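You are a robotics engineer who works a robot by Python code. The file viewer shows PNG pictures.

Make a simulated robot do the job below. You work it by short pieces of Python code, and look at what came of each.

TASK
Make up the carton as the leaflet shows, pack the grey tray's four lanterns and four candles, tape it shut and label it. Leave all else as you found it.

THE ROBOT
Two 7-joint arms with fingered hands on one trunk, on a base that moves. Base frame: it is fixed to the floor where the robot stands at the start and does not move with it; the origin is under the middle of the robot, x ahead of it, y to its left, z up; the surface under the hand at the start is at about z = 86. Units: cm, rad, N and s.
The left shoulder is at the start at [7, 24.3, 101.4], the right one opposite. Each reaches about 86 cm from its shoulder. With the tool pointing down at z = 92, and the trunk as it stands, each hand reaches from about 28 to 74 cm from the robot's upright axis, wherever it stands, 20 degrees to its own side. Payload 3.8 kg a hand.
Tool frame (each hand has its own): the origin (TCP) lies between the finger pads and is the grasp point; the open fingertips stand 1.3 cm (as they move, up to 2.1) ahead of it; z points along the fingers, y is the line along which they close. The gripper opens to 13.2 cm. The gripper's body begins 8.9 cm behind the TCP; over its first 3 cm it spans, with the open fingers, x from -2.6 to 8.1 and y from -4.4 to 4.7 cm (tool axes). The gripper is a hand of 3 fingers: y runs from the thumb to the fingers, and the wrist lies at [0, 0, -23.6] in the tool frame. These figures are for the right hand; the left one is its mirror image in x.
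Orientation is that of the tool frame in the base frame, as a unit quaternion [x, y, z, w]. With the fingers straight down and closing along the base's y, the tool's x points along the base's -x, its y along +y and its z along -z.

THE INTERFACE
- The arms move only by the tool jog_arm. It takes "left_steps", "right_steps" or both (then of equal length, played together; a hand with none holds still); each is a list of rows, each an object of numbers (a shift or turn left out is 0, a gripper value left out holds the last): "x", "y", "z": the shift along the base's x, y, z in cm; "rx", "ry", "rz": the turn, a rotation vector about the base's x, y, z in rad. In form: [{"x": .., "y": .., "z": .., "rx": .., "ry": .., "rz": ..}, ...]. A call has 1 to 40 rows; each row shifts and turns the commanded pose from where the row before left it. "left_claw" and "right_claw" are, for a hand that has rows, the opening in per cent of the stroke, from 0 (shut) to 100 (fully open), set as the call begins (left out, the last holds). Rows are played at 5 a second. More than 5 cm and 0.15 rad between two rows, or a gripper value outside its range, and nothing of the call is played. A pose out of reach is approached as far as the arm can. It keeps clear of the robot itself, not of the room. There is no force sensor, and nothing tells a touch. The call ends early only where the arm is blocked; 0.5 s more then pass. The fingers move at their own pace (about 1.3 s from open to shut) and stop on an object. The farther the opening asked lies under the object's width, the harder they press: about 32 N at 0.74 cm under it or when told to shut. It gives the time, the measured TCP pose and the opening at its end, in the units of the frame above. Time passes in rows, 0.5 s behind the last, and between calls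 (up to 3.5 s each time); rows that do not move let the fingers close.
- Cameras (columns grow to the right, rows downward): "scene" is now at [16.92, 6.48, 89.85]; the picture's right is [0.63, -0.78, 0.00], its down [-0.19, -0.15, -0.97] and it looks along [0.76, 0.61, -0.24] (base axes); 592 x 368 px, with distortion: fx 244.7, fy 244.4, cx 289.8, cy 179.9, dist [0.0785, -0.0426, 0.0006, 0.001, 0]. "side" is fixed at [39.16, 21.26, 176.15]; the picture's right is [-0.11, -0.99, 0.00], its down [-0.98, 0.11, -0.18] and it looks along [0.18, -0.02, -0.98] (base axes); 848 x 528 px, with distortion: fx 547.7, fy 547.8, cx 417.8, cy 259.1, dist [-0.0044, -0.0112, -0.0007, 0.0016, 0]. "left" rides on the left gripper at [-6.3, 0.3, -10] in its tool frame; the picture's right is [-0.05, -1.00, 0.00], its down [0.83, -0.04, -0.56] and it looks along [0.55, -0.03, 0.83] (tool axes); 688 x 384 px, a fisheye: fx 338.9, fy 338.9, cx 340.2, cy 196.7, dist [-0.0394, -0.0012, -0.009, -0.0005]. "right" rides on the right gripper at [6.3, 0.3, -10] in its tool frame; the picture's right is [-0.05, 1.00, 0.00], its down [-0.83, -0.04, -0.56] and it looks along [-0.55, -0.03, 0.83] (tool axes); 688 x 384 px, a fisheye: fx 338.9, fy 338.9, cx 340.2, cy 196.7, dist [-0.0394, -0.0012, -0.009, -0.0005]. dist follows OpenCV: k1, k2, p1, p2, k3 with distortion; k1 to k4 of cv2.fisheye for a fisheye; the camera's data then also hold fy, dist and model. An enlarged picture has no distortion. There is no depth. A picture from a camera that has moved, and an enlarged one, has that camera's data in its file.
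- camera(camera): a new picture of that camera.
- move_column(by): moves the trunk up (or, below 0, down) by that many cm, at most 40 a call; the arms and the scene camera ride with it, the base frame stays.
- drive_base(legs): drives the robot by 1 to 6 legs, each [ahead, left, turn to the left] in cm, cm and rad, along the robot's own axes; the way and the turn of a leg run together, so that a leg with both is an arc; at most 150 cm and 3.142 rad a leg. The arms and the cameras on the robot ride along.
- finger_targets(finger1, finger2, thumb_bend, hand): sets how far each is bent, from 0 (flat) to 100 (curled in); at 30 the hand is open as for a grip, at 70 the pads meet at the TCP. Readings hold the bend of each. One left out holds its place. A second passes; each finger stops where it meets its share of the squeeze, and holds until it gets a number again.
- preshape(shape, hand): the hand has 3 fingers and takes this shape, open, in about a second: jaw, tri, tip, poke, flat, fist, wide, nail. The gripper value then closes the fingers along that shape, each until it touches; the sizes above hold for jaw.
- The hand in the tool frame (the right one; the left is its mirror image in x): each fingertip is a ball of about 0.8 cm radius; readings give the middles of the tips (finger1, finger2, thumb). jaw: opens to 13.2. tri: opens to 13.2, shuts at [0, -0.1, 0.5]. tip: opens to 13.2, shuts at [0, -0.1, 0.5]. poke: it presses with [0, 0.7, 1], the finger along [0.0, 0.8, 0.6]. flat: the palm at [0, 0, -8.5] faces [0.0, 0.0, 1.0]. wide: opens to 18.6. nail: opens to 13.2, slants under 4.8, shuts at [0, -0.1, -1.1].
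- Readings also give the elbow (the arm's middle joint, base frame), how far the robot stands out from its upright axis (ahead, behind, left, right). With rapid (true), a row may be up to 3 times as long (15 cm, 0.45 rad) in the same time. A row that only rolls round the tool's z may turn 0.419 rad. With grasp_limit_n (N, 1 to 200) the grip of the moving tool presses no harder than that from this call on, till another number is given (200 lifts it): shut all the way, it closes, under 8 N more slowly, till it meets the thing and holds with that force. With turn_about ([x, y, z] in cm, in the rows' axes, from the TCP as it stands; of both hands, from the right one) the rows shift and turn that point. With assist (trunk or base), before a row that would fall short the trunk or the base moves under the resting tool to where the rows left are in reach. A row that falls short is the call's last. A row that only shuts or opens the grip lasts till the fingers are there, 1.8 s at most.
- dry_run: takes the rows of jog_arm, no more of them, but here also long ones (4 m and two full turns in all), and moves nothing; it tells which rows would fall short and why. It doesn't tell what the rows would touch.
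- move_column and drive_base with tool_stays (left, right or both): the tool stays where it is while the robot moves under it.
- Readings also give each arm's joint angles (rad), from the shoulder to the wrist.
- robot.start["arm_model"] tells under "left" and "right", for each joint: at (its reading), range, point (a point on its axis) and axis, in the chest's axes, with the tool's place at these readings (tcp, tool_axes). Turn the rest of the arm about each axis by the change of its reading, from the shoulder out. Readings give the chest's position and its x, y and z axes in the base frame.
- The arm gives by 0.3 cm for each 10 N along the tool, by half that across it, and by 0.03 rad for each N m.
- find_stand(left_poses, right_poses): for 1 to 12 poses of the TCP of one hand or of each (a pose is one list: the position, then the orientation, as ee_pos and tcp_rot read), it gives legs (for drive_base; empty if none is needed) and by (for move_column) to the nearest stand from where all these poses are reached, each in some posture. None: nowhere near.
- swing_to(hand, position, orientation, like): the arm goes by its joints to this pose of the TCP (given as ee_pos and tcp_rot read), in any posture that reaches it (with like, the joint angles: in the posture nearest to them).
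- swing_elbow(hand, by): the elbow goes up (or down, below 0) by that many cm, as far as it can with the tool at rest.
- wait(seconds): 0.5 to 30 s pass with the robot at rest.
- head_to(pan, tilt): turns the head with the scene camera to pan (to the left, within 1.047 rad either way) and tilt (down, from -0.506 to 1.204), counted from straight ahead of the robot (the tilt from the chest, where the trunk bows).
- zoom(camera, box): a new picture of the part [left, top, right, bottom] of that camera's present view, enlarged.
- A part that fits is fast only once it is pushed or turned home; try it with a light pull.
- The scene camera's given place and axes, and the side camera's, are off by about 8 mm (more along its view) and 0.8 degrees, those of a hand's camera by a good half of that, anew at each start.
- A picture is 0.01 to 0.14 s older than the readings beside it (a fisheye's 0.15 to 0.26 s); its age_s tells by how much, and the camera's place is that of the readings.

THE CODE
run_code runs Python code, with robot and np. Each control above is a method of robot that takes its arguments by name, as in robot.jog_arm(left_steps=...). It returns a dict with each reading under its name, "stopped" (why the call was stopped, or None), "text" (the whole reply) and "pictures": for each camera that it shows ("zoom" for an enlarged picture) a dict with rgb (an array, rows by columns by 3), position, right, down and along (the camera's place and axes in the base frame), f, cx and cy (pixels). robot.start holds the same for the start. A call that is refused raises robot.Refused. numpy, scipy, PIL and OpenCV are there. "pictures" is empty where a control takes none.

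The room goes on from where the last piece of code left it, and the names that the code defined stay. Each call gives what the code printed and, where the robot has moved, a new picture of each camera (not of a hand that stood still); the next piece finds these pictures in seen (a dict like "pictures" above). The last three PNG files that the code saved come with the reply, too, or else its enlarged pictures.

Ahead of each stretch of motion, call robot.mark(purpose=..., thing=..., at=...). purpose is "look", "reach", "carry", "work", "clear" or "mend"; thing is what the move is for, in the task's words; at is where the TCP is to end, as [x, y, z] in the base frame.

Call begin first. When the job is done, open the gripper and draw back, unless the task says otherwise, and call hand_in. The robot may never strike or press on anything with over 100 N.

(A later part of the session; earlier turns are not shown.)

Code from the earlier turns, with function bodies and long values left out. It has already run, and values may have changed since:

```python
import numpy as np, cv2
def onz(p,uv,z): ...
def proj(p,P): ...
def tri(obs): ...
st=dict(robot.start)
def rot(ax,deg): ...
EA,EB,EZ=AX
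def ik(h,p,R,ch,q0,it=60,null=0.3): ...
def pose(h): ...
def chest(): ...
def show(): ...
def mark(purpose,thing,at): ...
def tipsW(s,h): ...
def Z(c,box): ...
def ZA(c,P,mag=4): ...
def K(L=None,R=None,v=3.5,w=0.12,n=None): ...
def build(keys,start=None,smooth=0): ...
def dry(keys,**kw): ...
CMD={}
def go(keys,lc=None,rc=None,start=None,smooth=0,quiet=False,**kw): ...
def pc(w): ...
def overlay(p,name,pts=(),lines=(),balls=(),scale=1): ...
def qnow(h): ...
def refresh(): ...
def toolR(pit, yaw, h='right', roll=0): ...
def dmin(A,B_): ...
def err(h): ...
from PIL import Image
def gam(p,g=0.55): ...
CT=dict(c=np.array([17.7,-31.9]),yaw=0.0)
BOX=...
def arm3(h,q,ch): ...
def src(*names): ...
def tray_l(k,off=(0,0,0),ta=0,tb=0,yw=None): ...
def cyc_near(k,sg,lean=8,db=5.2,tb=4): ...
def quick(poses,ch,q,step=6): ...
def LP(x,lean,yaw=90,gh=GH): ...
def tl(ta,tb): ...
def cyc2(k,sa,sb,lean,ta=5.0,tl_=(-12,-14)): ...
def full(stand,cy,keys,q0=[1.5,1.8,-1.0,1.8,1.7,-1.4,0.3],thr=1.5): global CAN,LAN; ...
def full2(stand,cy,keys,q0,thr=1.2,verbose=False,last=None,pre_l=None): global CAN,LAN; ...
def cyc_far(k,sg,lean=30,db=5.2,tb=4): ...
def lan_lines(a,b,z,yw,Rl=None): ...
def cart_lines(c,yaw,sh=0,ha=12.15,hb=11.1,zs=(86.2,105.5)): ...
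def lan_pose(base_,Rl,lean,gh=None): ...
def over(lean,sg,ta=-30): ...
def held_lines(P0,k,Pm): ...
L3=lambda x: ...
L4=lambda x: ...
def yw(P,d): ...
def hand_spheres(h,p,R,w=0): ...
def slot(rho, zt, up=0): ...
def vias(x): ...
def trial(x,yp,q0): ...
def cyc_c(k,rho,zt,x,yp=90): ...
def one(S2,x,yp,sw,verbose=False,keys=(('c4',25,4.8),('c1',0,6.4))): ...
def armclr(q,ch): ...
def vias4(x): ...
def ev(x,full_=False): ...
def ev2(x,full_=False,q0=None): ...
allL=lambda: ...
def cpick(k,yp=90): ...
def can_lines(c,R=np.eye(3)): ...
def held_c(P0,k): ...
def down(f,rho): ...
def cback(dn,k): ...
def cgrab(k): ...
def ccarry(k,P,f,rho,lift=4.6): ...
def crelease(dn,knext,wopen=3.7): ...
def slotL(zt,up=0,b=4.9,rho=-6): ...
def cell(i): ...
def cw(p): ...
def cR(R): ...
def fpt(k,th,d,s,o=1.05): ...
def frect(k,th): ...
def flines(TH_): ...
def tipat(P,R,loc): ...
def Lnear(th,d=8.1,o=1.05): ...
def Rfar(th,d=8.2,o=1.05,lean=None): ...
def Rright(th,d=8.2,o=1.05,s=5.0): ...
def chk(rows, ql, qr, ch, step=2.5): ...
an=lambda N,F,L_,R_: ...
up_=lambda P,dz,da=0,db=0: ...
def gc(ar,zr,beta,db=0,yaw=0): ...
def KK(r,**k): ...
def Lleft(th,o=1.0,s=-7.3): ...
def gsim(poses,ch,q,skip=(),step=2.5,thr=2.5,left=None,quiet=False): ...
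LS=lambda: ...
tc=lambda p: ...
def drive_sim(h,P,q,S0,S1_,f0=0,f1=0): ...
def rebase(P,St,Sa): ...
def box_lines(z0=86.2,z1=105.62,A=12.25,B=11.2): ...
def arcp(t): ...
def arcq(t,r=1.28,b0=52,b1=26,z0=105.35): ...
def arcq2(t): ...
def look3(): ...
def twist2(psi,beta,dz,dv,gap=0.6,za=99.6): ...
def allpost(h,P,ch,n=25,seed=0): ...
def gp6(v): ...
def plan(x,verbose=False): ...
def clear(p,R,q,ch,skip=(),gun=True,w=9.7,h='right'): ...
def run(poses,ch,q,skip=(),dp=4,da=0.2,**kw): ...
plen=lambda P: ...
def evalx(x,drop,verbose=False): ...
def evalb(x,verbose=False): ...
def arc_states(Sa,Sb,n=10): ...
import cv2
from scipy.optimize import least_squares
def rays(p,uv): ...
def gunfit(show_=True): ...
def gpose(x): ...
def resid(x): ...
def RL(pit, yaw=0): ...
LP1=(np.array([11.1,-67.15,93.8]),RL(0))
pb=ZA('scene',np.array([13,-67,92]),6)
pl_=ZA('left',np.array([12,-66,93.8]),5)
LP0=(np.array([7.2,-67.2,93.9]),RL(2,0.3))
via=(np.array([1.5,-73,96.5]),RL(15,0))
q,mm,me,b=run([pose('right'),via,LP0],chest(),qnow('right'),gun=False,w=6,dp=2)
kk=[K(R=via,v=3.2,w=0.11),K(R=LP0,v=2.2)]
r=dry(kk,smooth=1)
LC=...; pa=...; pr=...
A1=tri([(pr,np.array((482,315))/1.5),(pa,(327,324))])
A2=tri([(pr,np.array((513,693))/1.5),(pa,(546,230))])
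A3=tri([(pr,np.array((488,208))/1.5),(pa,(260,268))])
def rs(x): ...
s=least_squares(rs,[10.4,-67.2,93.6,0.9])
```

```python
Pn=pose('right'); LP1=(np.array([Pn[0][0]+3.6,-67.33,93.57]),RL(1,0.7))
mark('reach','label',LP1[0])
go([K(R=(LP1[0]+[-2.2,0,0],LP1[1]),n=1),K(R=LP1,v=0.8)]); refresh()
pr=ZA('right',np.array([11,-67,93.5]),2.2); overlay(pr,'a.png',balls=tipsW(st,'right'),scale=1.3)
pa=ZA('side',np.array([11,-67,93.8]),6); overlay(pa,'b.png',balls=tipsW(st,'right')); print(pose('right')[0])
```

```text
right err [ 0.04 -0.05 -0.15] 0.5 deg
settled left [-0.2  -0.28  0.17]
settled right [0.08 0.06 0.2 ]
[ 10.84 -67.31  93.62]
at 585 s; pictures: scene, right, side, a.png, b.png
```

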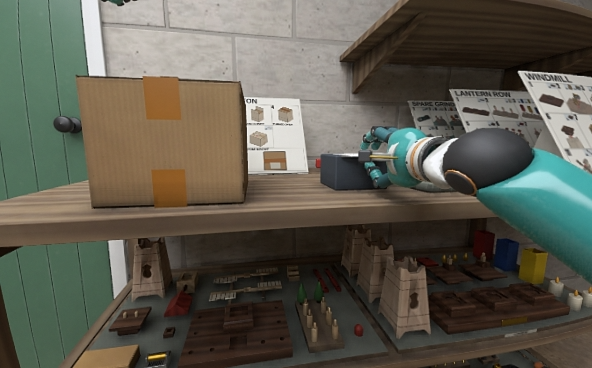

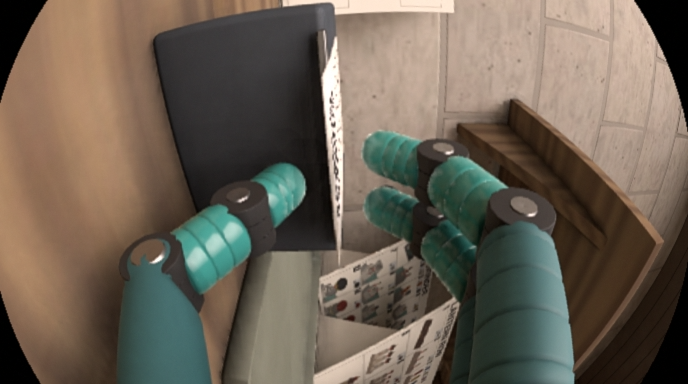

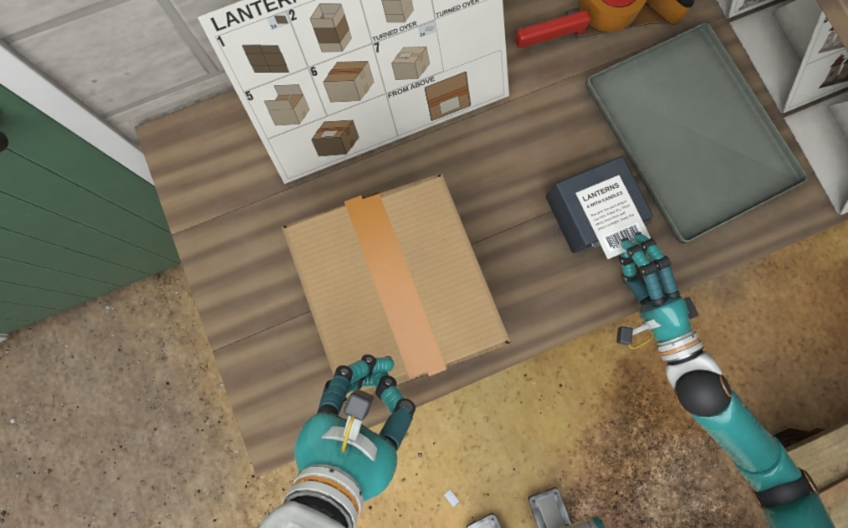

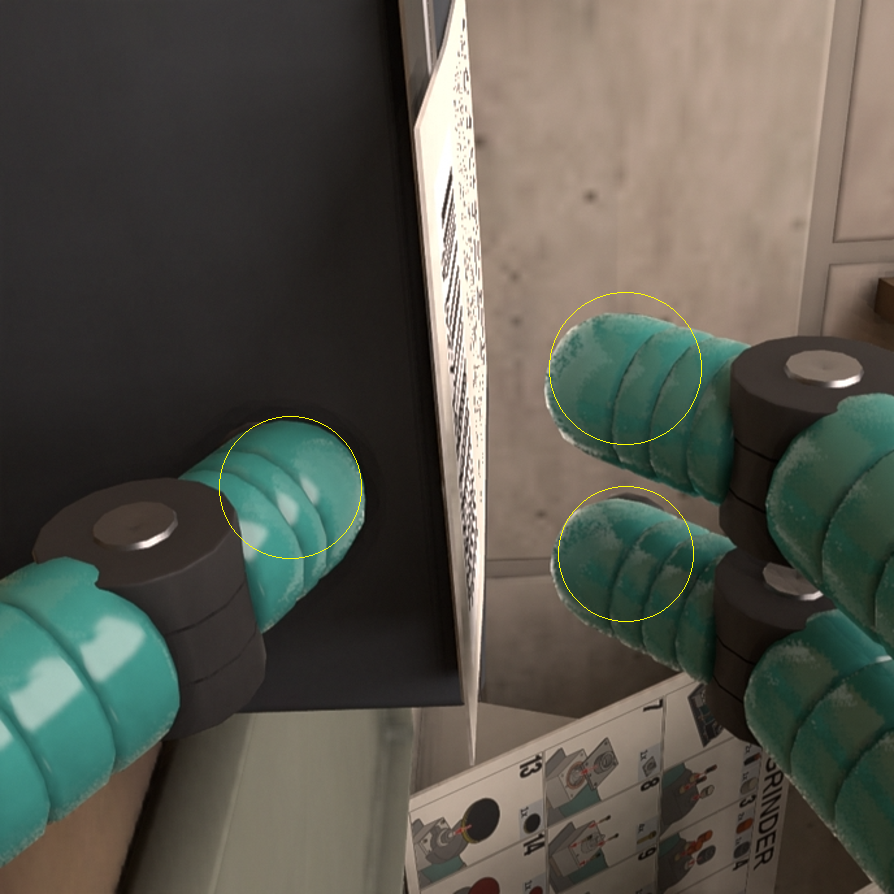

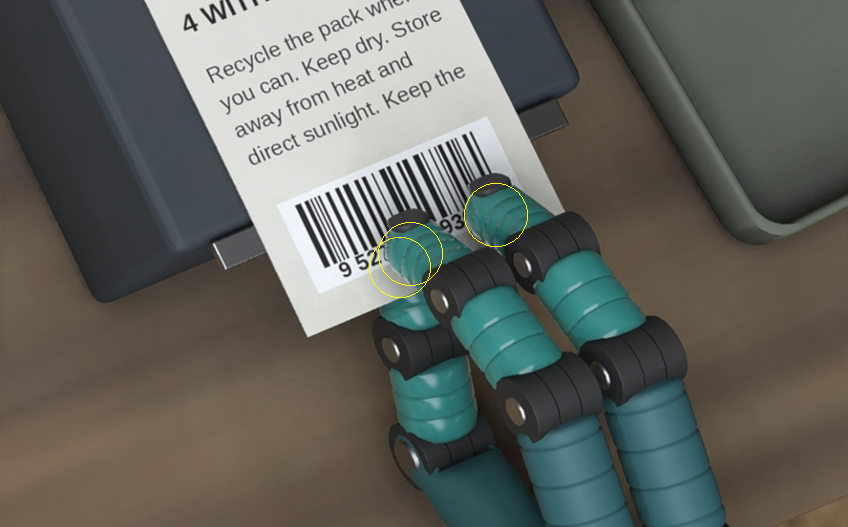

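```python
go([K(R=CMD['right'],n=1)],rc=0,start=CMD.copy(),grasp_limit_n=10); refresh(); print(st['right_width'],st['right_fingertips'],st['right_bend'],err('right'))
pr=ZA('right',np.array([11,-67,93.5]),1.6); I0=pr['rgb']
mark('carry','label',cw((-5,-6.2,109.2)))
Pp=CMD['right']
go([K(R=(Pp[0]+[-1.2,0,1.3],Pp[1]),v=0.5)],start=CMD.copy()); refresh(); print(st['right_width'],st['right_fingertips'],err('right'))
pr=ZA('right',pose('right')[0],1.6); Image.fromarray(np.hstack([I0,pr['rgb']])).save('a.png')
pa=ZA('side',np.array([14,-67,93.8]),5); overlay(pa,'b.png',pts=LC)
pb=ZA('scene',np.array([15,-67,94]),6); overlay(pb,'c.png',scale=2)
```

```text
right err [ 0.06 -0.05 -0.16] 0.5 deg
settled left [-0.2  -0.29  0.17]
settled right [0.08 0.06 0.2 ]
0.0 [[1.18, 0.7, 0.49], [-1.18, 0.51, 0.58], [-0.01, -0.88, 0.37]] [71.0, 70.0, 70.0] [0.14 0.01 0.04]
right err [-0.11 -0.15 -0.04] 0.5 deg
settled left [-0.19 -0.29  0.18]
settled right [0.1  0.09 0.19]
0.0 [[1.2, 0.64, 0.45], [-1.24, 0.58, 0.56], [-0.02, -0.68, 0.39]] [-0.   -0.06  0.15]
at 588 s; pictures: scene, right, side, a.png, b.png, c.png
```

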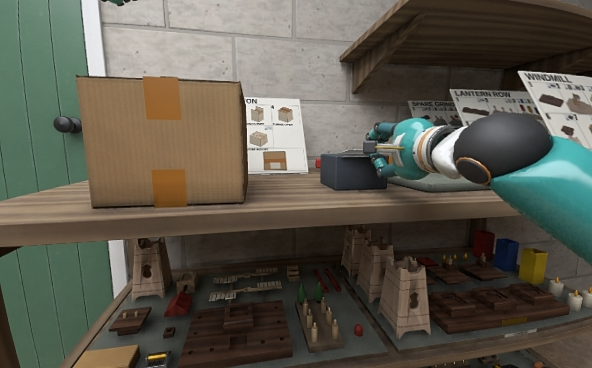

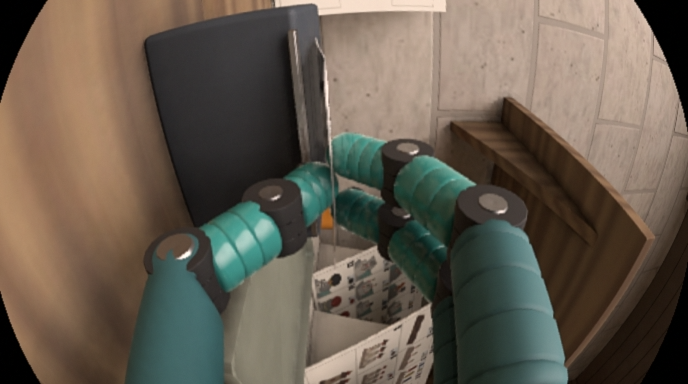

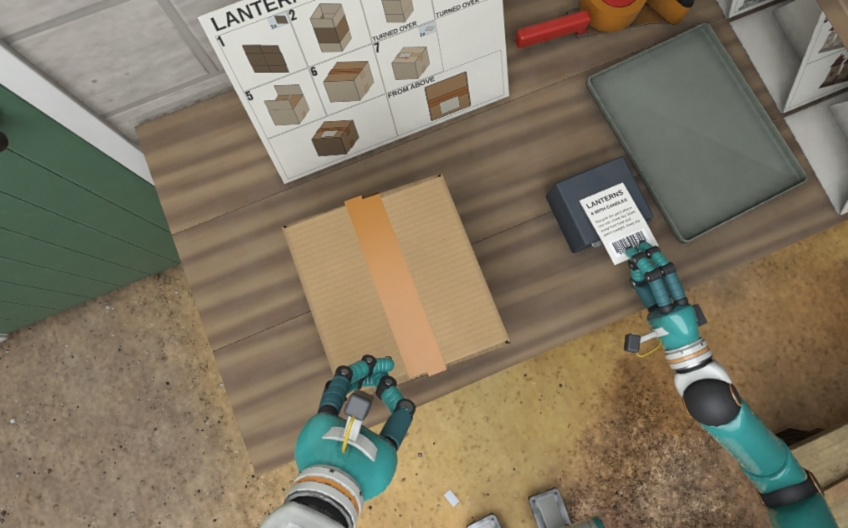

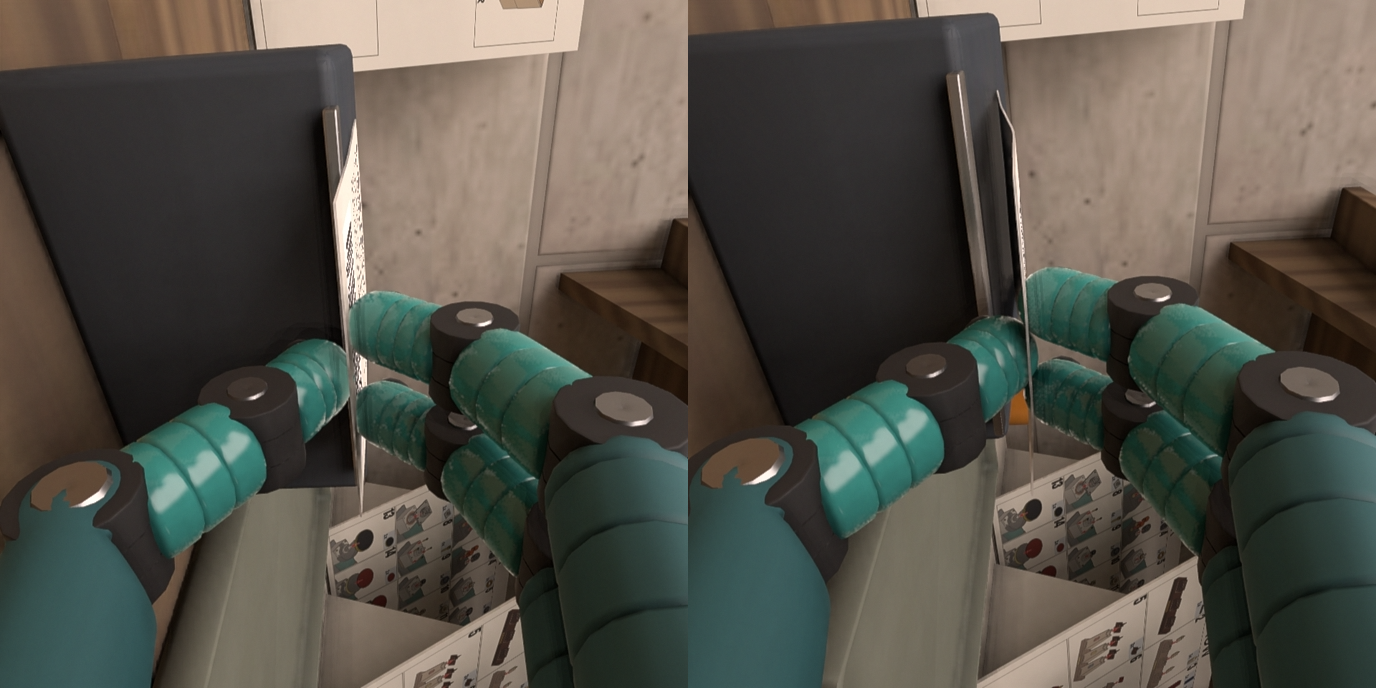

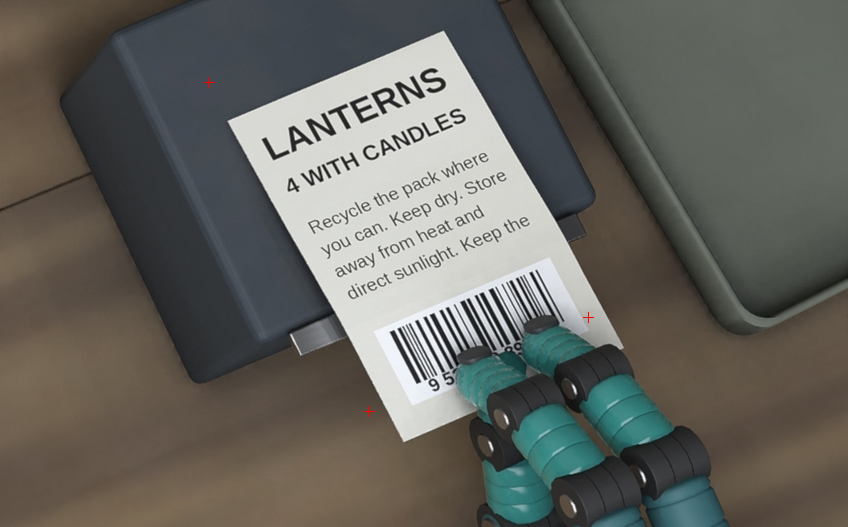

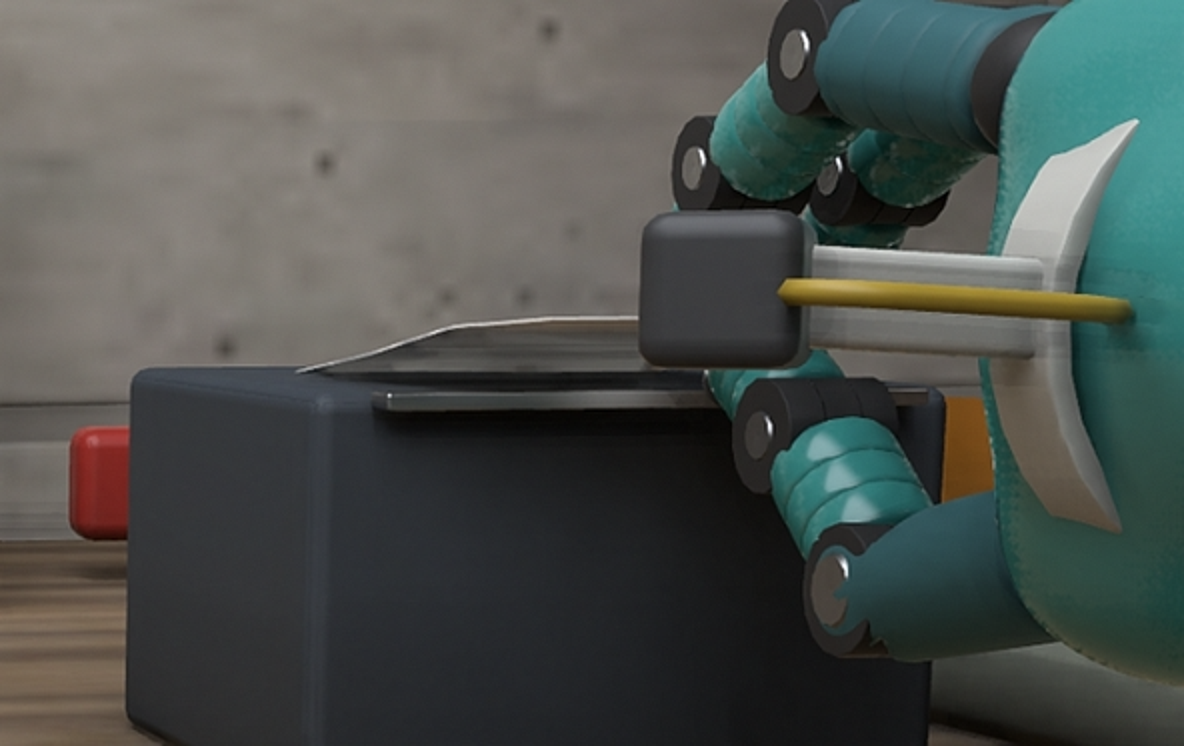

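```python
kk=[K(R=(CMD['right'][0]+[-1.0,0,3.0],CMD['right'][1]),v=1.2),K(R=(np.array([8.5,-58.5,109.5]),RL(3,0)),v=2.0)]
q,mm,me,b=run([CMD['right']]+[k['right'] for k in kk],chest(),qnow('right'),gun=False,w=0,dp=2,skip=('block',)); print(q.round(2),mm,me,b)
r=dry(kk,start=CMD.copy(),smooth=1)
if 'every row is in reach' in r['text']:
    go(kk,start=CMD.copy(),smooth=1); refresh(); show(); print(st['right_fingertips'])
    T=pose('right')[0]
    pr=ZA('right',T+[3,0,-1],1.8); overlay(pr,'a.png')
    pa=ZA('side',T+[4,0,-1],4); overlay(pa,'b.png')
    pl_=ZA('left',T+[4,0,-1],3); overlay(pl_,'c.png')
```

```text
[ 1.17  0.55 -0.17  2.23 -0.06 -1.44  0.58] 0.26603324442636556 1.5337998538063006e-06 (5.497323655276659, 'bench', 'f')
11 rows: every row is in reach
right fingertips at the last pose, as now bent (base frame): [[48.0, -4.4, 109.9], [48.8, -6.7, 109.9], [48.3, -5.6, 108.6]]
right err [ 0.13 -0.06  0.17] 0.4 deg
settled left [-0.2  -0.28  0.17]
settled right [ 0.06  0.01 -0.13]
left [  7.24 -26.68 117.1 ] z [ 0.46 -0.45 -0.76] y [0.7  0.71 0.  ] w 0.01 q [ 2.09  1.16 -0.79  1.45  1.68 -1.51  1.67] elb [-20.44   0.78 116.91]
right [  8.69 -58.55 109.54] z [ 1.   -0.   -0.05] y [ 0.05 -0.    1.  ] w 0.0 q [ 1.17  0.54 -0.17  2.23 -0.07 -1.43  0.58] elb [-23.09 -74.5   86.77]
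base [-55.16 -40.49  -0.29] trunk [-37.4, 10.8] t 590.1
[[1.2, 0.64, 0.45], [-1.24, 0.58, 0.56], [-0.02, -0.68, 0.39]]
at 590 s; pictures: scene, right, side, a.png, b.png, c.png
```

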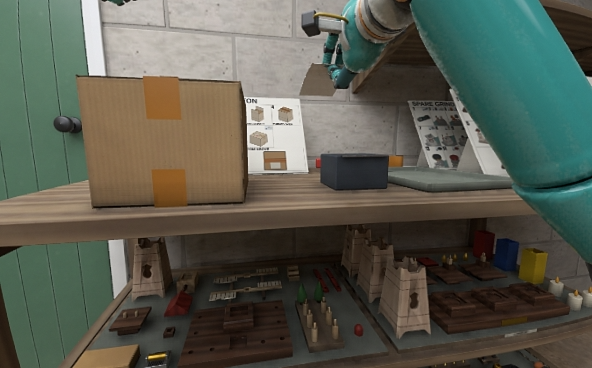

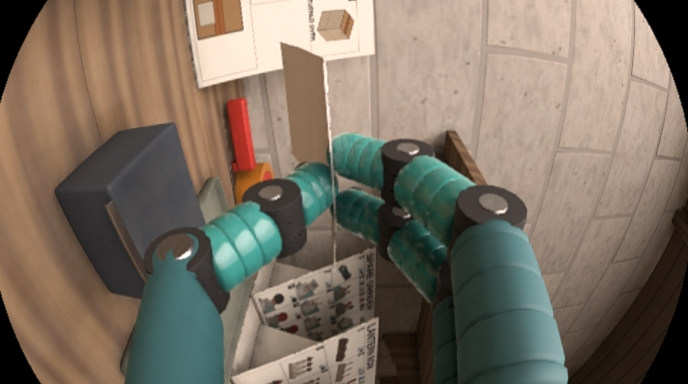

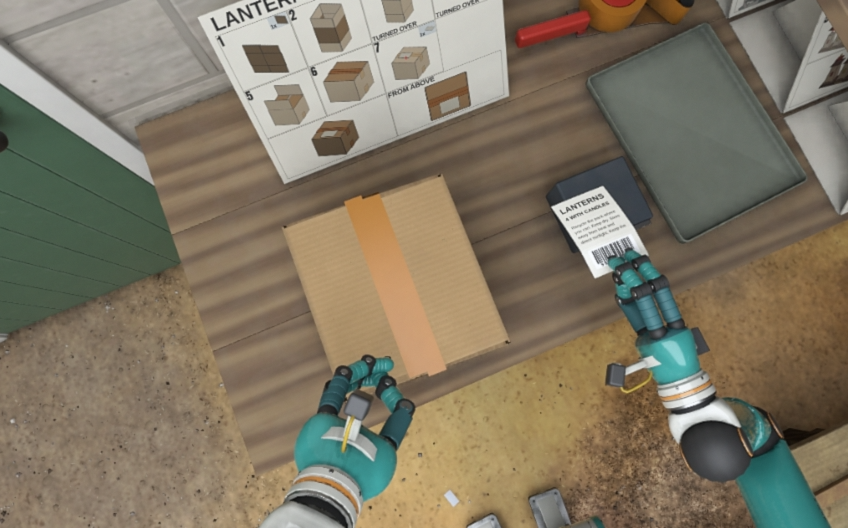

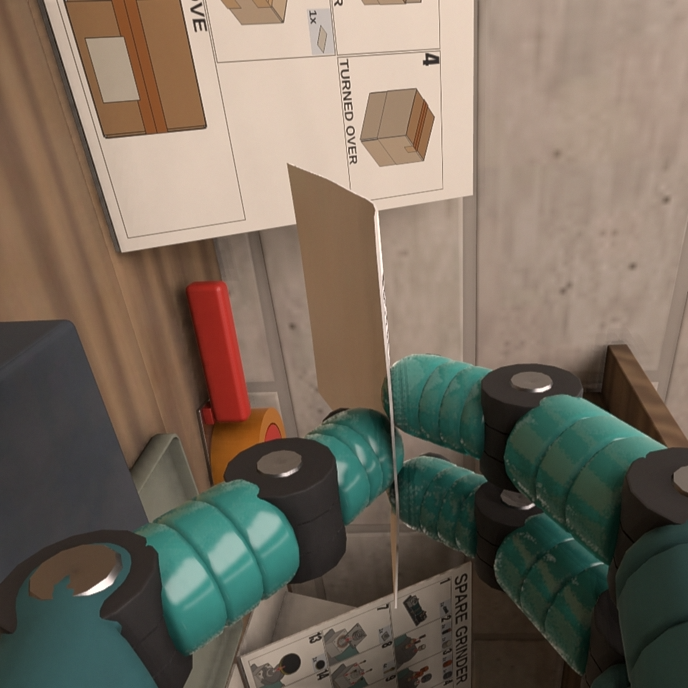

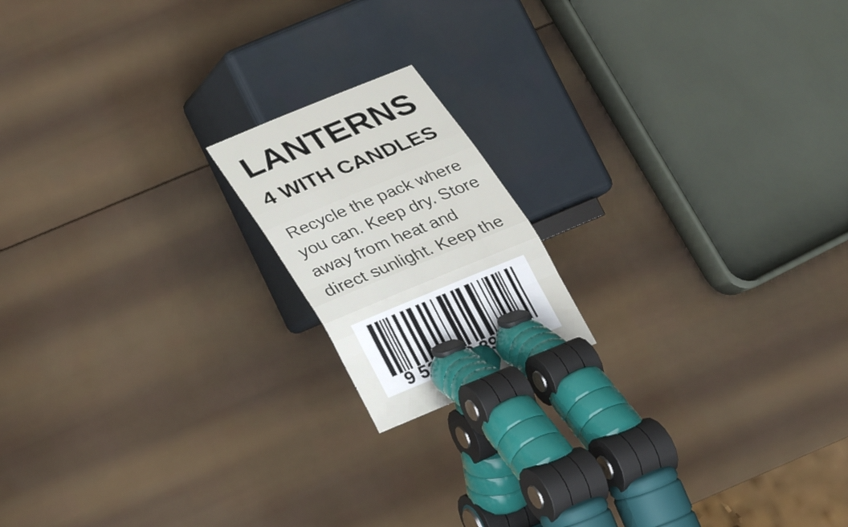

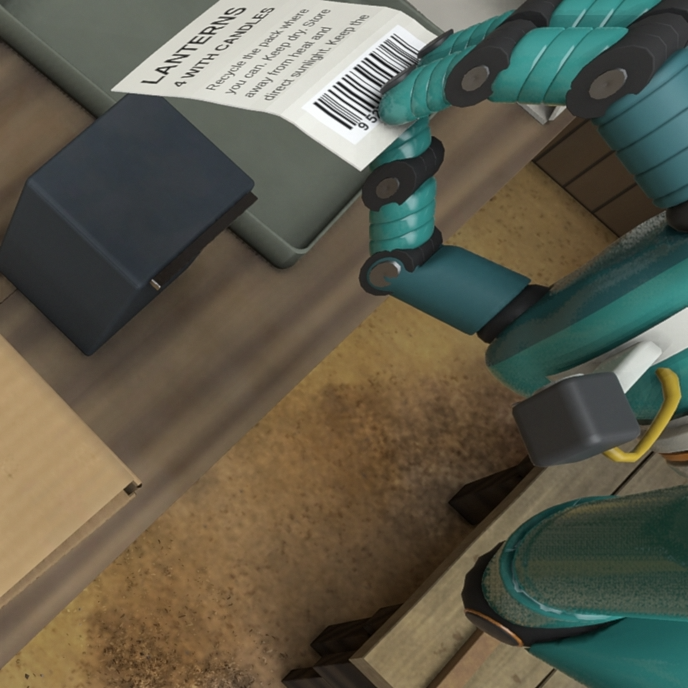

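```python
Pn=pose('right'); th=lambda P:((np.array(P)-Pn[0])@Pn[1]).round(2)
for n,obs in dict(dist=[(pr,(278,463)),(pl_,(385,186))],prox=[(pr,(75,571)),(pl_,(388,274))],fdist=[(pr,(531,382)),(pl_,(474,78))],fprox=[(pr,(690,480)),(pl_,(608,83))],
   farL=[(pr,(288,164)),(pa,(207,147)),(pl_,(112,90))],nearL=[(pr,(378,212)),(pa,(379,432)),(pl_,(362,170))],nearR=[(pr,(395,607)),(pa,(596,345))],farR=[(pr,(320,402)),(pa,(412,65))],h1L=[(pa,(315,310)),(pl_,(283,114))]).items():
    P,e=tri(obs); print(n,P,th(P),e)
print([(th(s[0]).tolist(),round(s[1],1),s[2]) for s in hand_spheres('right',*Pn,0) if th(s[0])[1]<-0.3])
pc_=ZA('side',cw((0,0,105.6)),2.3)
tgt=[cw((u,-6.25+v,105.65)) for u,v in((-5.7,-3.8),(5.7,-3.8),(5.7,3.8),(-5.7,3.8))]
overlay(pc_,'a.png',lines=list(zip(tgt,tgt[1:]+tgt[:1]))+box_lines()[4:8]+box_lines()[-1:],scale=1.5)
pl2=ZA('left',cw((0,-5,105.6)),1.5); overlay(pl2,'b.png',lines=list(zip(tgt,tgt[1:]+tgt[:1]))+box_lines()[4:8]+box_lines()[-1:],scale=1.5)
pz=Z('side',[420,65,478,128]); gam(pz,0.9).save('c.png')
```

```text
dist [  6.74 -57.55 107.76] [ 0.99 -1.88 -1.86] [0.03, 0.03]
prox [  3.86 -57.18 105.99] [ 1.34 -3.78 -4.67] [0.04, 0.04]
fdist [  7.33 -56.52 111.81] [ 2.03  2.2  -1.47] [0.04, 0.04]
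fprox [  4.44 -56.48 113.35] [ 2.07  3.6  -4.43] [0.15, 0.15]
farL [ 18.78 -54.69 105.81] [ 3.86 -3.27 10.24] [0.1, 0.45, 0.48]
nearL [  8.01 -54.28 109.65] [ 4.26  0.07 -0.69] [0.27, 0.33, 0.31]
nearR [  8.17 -62.22 109.21] [-3.68 -0.34 -0.5 ] [0.07, 0.07]
farR [ 19.21 -62.62 105.56] [-4.07 -3.47 10.7 ] [0.2, 0.2]
h1L [ 11.98 -54.54 109.19] [ 4.01 -0.21  3.29] [0.59, 0.59]
[([0.0, -0.9, -0.88], 0.8, 'f'), ([0.0, -1.6, -1.95], 1.1, 'f'), ([0.0, -2.55, -3.18], 1.0, 'f'), ([0.0, -3.5, -4.4], 1.2, 'f'), ([0.0, -3.27, -6.08], 1.1, 'f'), ([0.0, -3.03, -7.82], 1.1, 'f'), ([-0.0, -1.7, -11.5], 2.9, 'palm')]
at 590 s; pictures: a.png, b.png, c.png
```

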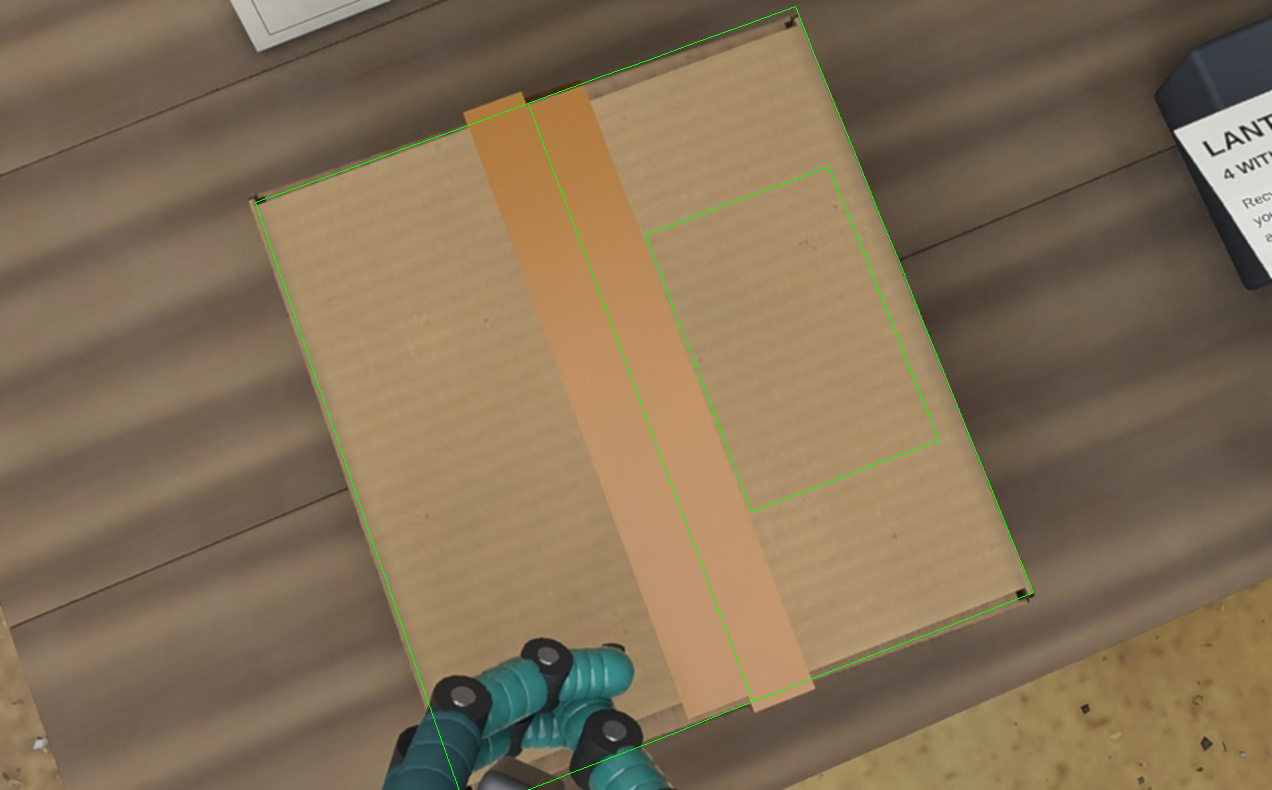

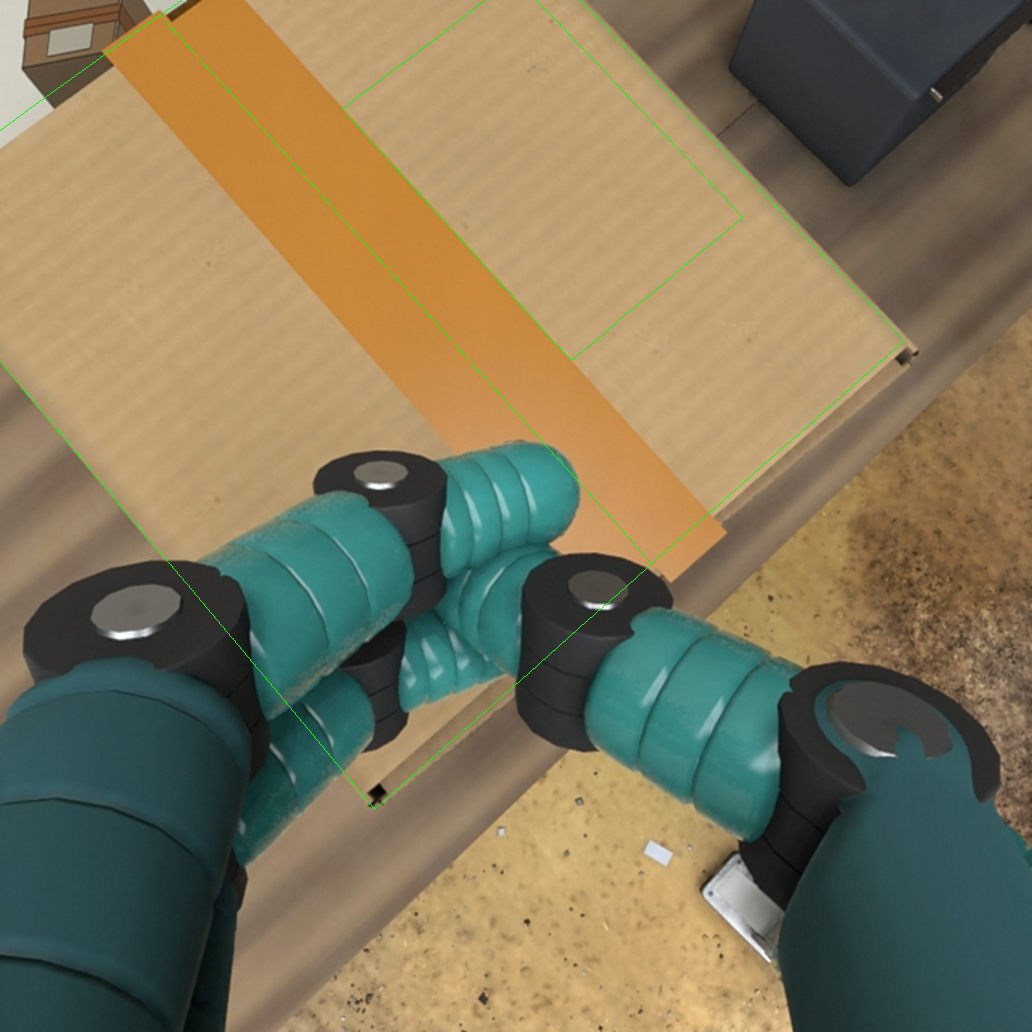

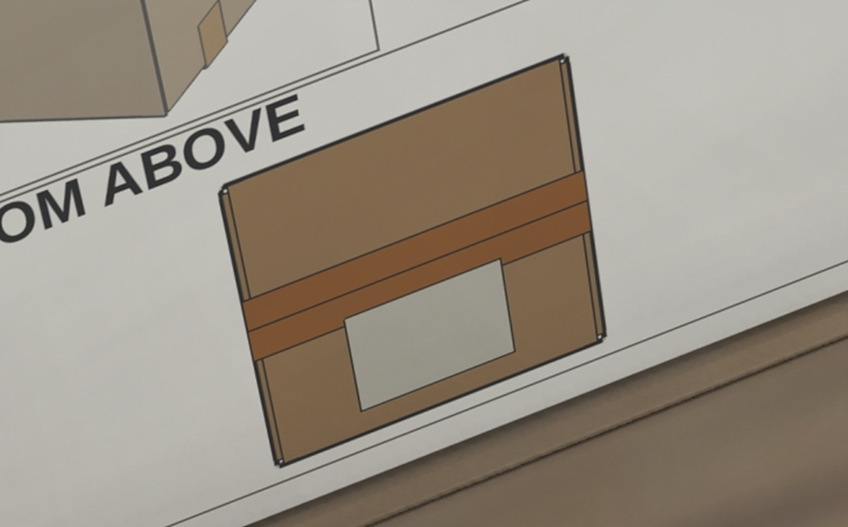

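```python
Hm=cv2.getPerspectiveTransform(np.float32([(219,187),(568,53),(607,339),(277,468)]),np.float32([(-12.3,11.2),(12.3,11.2),(12.3,-11.2),(-12.3,-11.2)]))
f_=lambda P: cv2.perspectiveTransform(np.float32([P]),Hm)[0].round(2)
print('label',f_([(344,320),(500,259),(515,351),(361,411)]),'tape',f_([(242,302),(584,171),(248,332),(587,201),(254,362),(591,232)]))
def shut_sph(h,p,R):
    sx=1 if h=='right' else -1; S=[]
    for x,sg in((1.2,1),(-1.2,1),(0,-1)):
        for y,z,r_ in((0.65,0.5,0.85),(1.3,-0.5,0.85),(2.1,-1.6,1.0),(2.9,-3.0,0.95),(3.7,-4.5,1.15),(3.4,-6.3,1.1),(3.1,-8,1.1)): S.append((np.array(p)+R@[x*sx,y*sg,z],r_,'f' if sg>0 else 'th'))
    return S+[s for s in hand_spheres(h,p,R,0) if s[2] not in('f','tip')]
for th_,h in((25,3.3),(30,3.0),(35,2.7),(40,2.4)):
    P=(cw((-4.4,-5.7,105.62+h)),RL(th_,CT['yaw'])); S=shut_sph('right',*P); print(th_,h,'lowest',min(s[0][2]-s[1] for s in S if tc(s[0])[0]>-13.5).round(2)-105.62,'seg1 end h',round(h-3.2*np.sin(np.radians(th_)),2))
P=(cw((-4.4,-5.7,108.6)),RL(30,CT['yaw'])); q,e,m=ik('right',*P,chest(),qnow('right'),it=30,null=0); print(q.round(2),e,m); SR=shut_sph('right',*P)+arm3('right',q,chest())
for pit,yaw in((50,-45),(50,-60),(50,-75),(45,-90),(40,-75)):
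    for v in(-4.2,-5.7):
        Rl=toolR(pit,yaw,'left'); tip=np.array([1.2,0.5,0.3]); p=cw((4.2,v,106.42))-Rl@tip; ql,e,m=ik('left',p,Rl,chest(),qnow('left'),it=30,null=0)
        S=shut_sph('left',p,Rl); print(pit,yaw,v,dmin(S+arm3('left',ql,chest()),SR),'ik %.1f %.2f'%(e,m),ql.round(2))
print(st['left_fingertips'],st['left_bend'])
```

```text
label [[-5.76 -1.9 ]
 [ 5.61 -1.86]
 [ 5.67 -9.33]
 [-5.76 -9.32]] tape [[-12.35   2.35]
 [ 12.29   2.26]
 [-12.36  -0.02]
 [ 12.22  -0.05]
 [-12.38  -2.43]
 [ 12.2   -2.49]]
25 3.3 lowest 0.6999999999999886 seg1 end h 1.95
30 3.0 lowest 0.8999999999999915 seg1 end h 1.4
35 2.7 lowest 0.8999999999999915 seg1 end h 0.86
40 2.4 lowest 0.7299999999999898 seg1 end h 0.34
[ 1.74  0.11 -0.35  1.51 -0.09 -1.78  0.68] 7.0016808647240285e-15 0.22226432312542665
50 -45 -4.2 (1.8, 'palm', 'f') ik 0.0 0.68 [ 2.14  0.65 -0.92  0.71  1.52 -1.29  1.32]
50 -45 -5.7 (1.1, 'palm', 'f') ik 0.0 0.65 [ 2.15  0.61 -0.93  0.69  1.52 -1.28  1.33]
50 -60 -4.2 (1.7, 'th', 'f') ik 0.2 0.15 [ 2.26  0.48 -0.89  0.19  1.68 -1.39  0.76]
50 -60 -5.7 (1.8, 'th', 'f') ik 0.3 0.19 [ 2.25  0.47 -0.89  0.23  1.68 -1.38  0.8 ]
50 -75 -4.2 (1.9, 'th', 'f') ik 3.1 0.30 [ 2.19  0.56 -0.88  0.33  1.77 -1.5   0.59]
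50 -75 -5.7 (1.8, 'th', 'f') ik 3.1 0.30 [ 2.2   0.53 -0.88  0.33  1.77 -1.48  0.61]
45 -90 -4.2 (2.8, 'th', 'f') ik 5.4 0.40 [ 2.12  0.62 -0.83  0.43  1.9  -1.56  0.41]
45 -90 -5.7 (2.2, 'th', 'f') ik 5.5 0.39 [ 2.13  0.59 -0.83  0.42  1.89 -1.55  0.42]
40 -75 -4.2 (1.9, 'th', 'f') ik 1.8 0.37 [ 2.11  0.61 -0.8   0.41  1.87 -1.41  0.56]
40 -75 -5.7 (1.4, 'th', 'f') ik 1.9 0.36 [ 2.12  0.58 -0.8   0.4   1.86 -1.4   0.57]
[[-1.11, 0.0, 0.28], [1.21, 0.47, 0.13], [-0.02, 0.53, -0.11]] [74.0, 72.0, 74.0]
at 590 s; pictures: none, as the robot has not moved
```

```python
YW=CT['yaw']
def RP(a,h,pit,v=-5.75,dy=0): return (cw((a,v,105.62+h)),RL(pit,YW+dy))
def LPt(a,v,h,pit=50,yaw=-52):
    Rl=toolR(pit,yaw,'left'); return (cw((a,v,105.62+0.85+h))-Rl@np.array([1.21,0.47,0.13]),Rl)
tgt=[cw((u,-5.65+v,105.65)) for u,v in((-5.7,-3.8),(5.7,-3.8),(5.7,3.8),(-5.7,3.8))]; TL=list(zip(tgt,tgt[1:]+tgt[:1]))
kk=[K(L=LPt(2,5.5,6.5,50,-48),R=(np.array([11,-51.5,113.2]),RL(8,-0.5)),v=2.2),K(L=LPt(5.5,2.5,3.5),R=RP(-3.5,6.9,12),v=2.2)]
seq=build(kk,smooth=1); qR=qnow('right'); qL=qnow('left'); w_=(9,)
for PR_,PL_ in zip(seq['right'],seq['left']):
    qR,e,m=ik('right',*PR_,chest(),qR,it=5,null=0); qL,e2,m2=ik('left',*PL_,chest(),qL,it=5,null=0)
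    d=dmin(shut_sph('left',*PL_)+arm3('left',qL,chest()),shut_sph('right',*PR_)+arm3('right',qR,chest())); w_=min(w_,d)
print(w_,qR.round(2),m,qL.round(2),m2)
r=dry(kk,smooth=1)
def looklab(mag=3.2):
    global pa,pl_,pr
    pa=ZA('side',cw((0,-5.5,105.6)),mag); overlay(pa,'a.png',lines=TL,scale=1.4)
    pl_=ZA('left',cw((0,-5.6,106)),1.6); overlay(pl_,'b.png',lines=TL,scale=1.4)
    pr=ZA('right',cw((0,-5.6,106.5)),2.0); overlay(pr,'c.png',lines=TL,scale=1.4)
if 'every row is in reach' in r['text'] and w_[0]>1.5:
    mark('carry','label',kk[-1]['right'][0])
    go(kk,smooth=1); refresh(); show(); looklab()
```

```text
(5.2, 'th', 'f') [ 1.68  0.16 -0.45  1.61 -0.27 -1.58  0.73] 0.4236963681338304 [ 2.24  0.64 -0.89  0.36  1.63 -1.41  0.92] 0.3201784054910512
13 rows: left hand would fall short: row 11, 12, 13 (row 11: the arm is stretched; short by 0.3 cm and 0.0 rad; no clear posture reaches the last pose from here; it does with the base 10.0 cm ahead and 0.0 to the left; it does with the tool turned by [0.0, -0.227, 0.122] rad about the base axes; with assist the robot looks for a place from which the rows are in reach)
left fingertips at the last pose, as now bent (base frame): [[55.2, 25.3, 111.5], [53.9, 26.9, 110.1], [54.6, 26.4, 111.1]]
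right fingertips at the last pose, as now bent (base frame): [[47.1, 17.5, 112.8], [47.8, 15.3, 112.8], [47.1, 16.3, 111.5]]
at 590 s; pictures: scene, side
```

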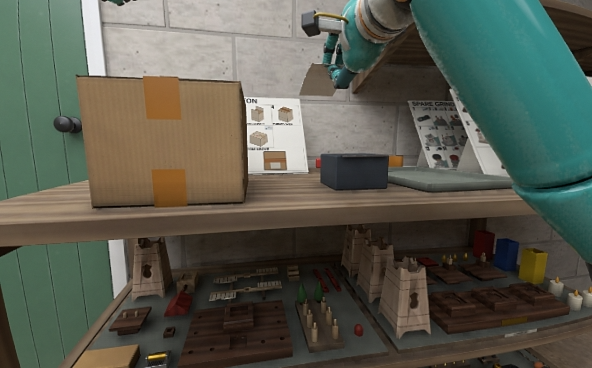

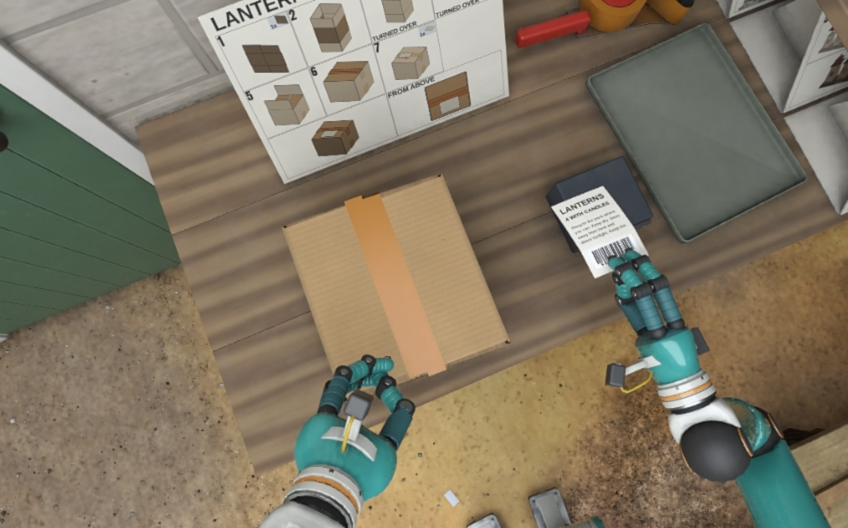

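```python
P=RP(-4.4,3.1,28); q=ik('right',*P,chest(),qnow('right'),it=30,null=0)[0]; SR=shut_sph('right',*P)+arm3('right',q,chest())
o=[]
for pit in(30,35,40,45):
    for yaw in(-40,-48,-56,-64):
        for roll in(0,-15,15):
            Rl=toolR(pit,yaw,'left',roll); tip=np.array([1.21,0.47,0.13]); p=cw((4.3,-4.4,106.47))-Rl@tip
            ql,e,m=ik('left',p,Rl,chest(),qnow('left'),it=25,null=0); S=shut_sph('left',p,Rl)
            low=min(s[0][2]-s[1] for s in S[2:7]+S[9:14]+S[16:])-105.62
            o.append((pit,yaw,roll,dmin(S+arm3('left',ql,chest()),SR),round(float(ql[3]),2),round(float(m),2),round(float(low),1)))
for x in sorted([x for x in o if x[4]>0.75],key=lambda x:-x[3][0])[:14]: print(x)
```

```text
(45, -48, -15, (2.5, 'palm', 'f'), 0.78, 0.75, 0.8)
(40, -48, -15, (2.2, 'th', 'f'), 0.92, 0.88, 0.6)
(35, -56, -15, (2.0, 'th', 'f'), 0.87, 0.84, 0.5)
(35, -48, -15, (1.9, 'th', 'f'), 1.03, 0.97, 0.5)
(30, -56, -15, (1.7, 'th', 'f'), 0.97, 0.93, 0.4)
(45, -48, 0, (1.7, 'th', 'f'), 0.81, 0.78, 1.1)
(45, -40, -15, (1.6, 'palm', 'f'), 0.91, 0.83, 0.8)
(30, -48, -15, (1.5, 'th', 'f'), 1.12, 1.07, 0.4)
(40, -40, -15, (1.3, 'palm', 'f'), 1.04, 0.92, 0.6)
(40, -48, 0, (1.3, 'th', 'f'), 0.95, 0.88, 1.0)
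(35, -40, -15, (1.2, 'palm', 'f'), 1.15, 1.01, 0.5)
(40, -56, 0, (1.2, 'th', 'f'), 0.79, 0.75, 1.0)
(30, -64, 0, (1.1, 'th', 'f'), 0.78, 0.74, 0.7)
(45, -40, 0, (1.1, 'palm', 'f'), 0.93, 0.83, 1.1)
at 590 s; pictures: none, as the robot has not moved
```

```python
def LPt(a,v,h,pit=43,yaw=-48,roll=-10):
    Rl=toolR(pit,yaw,'left',roll); return (cw((a,v,105.62+0.85+h))-Rl@np.array([1.21,0.47,0.13]),Rl)
kk=[K(L=LPt(1,6,6.5,46,-47,-5),R=(np.array([11,-51.5,113.2]),RL(8,-0.5)),v=2.2),K(L=LPt(5.3,2.5,3.0),R=RP(-3.5,6.9,12),v=2.2)]
seq=build(kk,smooth=1); qR=qnow('right'); qL=qnow('left'); w_=(9,)
for PR_,PL_ in zip(seq['right'],seq['left']):
    qR,e,m=ik('right',*PR_,chest(),qR,it=5,null=0); qL,e2,m2=ik('left',*PL_,chest(),qL,it=5,null=0)
    d=dmin(shut_sph('left',*PL_)+arm3('left',qL,chest()),shut_sph('right',*PR_)+arm3('right',qR,chest())); w_=min(w_,d)
print(w_,qL.round(2))
r=dry(kk+[K(L=LPt(4.3,-4.4,2),R=RP(-4.4,3.1,28)),K(L=LPt(4.3,-4.4,-0.3))],smooth=1)
if 'every row is in reach' in r['text'] and w_[0]>1.5:
    mark('carry','label',kk[-1]['right'][0])
    go(kk,smooth=1); refresh(); show(); looklab()
```

```text
(5.1, 'th', 'f') [ 2.1   0.77 -0.83  0.68  1.62 -1.27  1.28]
17 rows: every row is in reach
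left fingertips at the last pose, as now bent (base frame): [[56.0, 18.9, 108.0], [54.5, 20.0, 106.3], [55.2, 19.8, 107.3]]
right fingertips at the last pose, as now bent (base frame): [[46.3, 17.3, 108.8], [47.0, 15.0, 108.8], [46.1, 16.0, 107.7]]
left err [0.02 0.15 0.03] 0.2 deg
right err [-0.3  -0.31 -0.09] 0.2 deg
settled right [0.11 0.16 0.07]
left [ 23.23 -29.72 110.61] z [ 0.49 -0.54 -0.68] y [ 0.65  0.75 -0.13] w 0.01 q [ 2.1   0.76 -0.8   0.66  1.59 -1.29  1.27] elb [-15.15 -10.54 114.66]
right [ 13.66 -37.28 112.5 ] z [ 0.98 -0.02 -0.21] y [ 0.21 -0.01  0.98] w 0.0 q [ 1.67  0.16 -0.45  1.62 -0.27 -1.59  0.73] elb [-16.73 -57.15  96.45]
base [-55.16 -40.49  -0.29] trunk [-37.4, 10.8] t 593.8
at 594 s; pictures: scene, right, left, side, a.png, b.png, c.png
```

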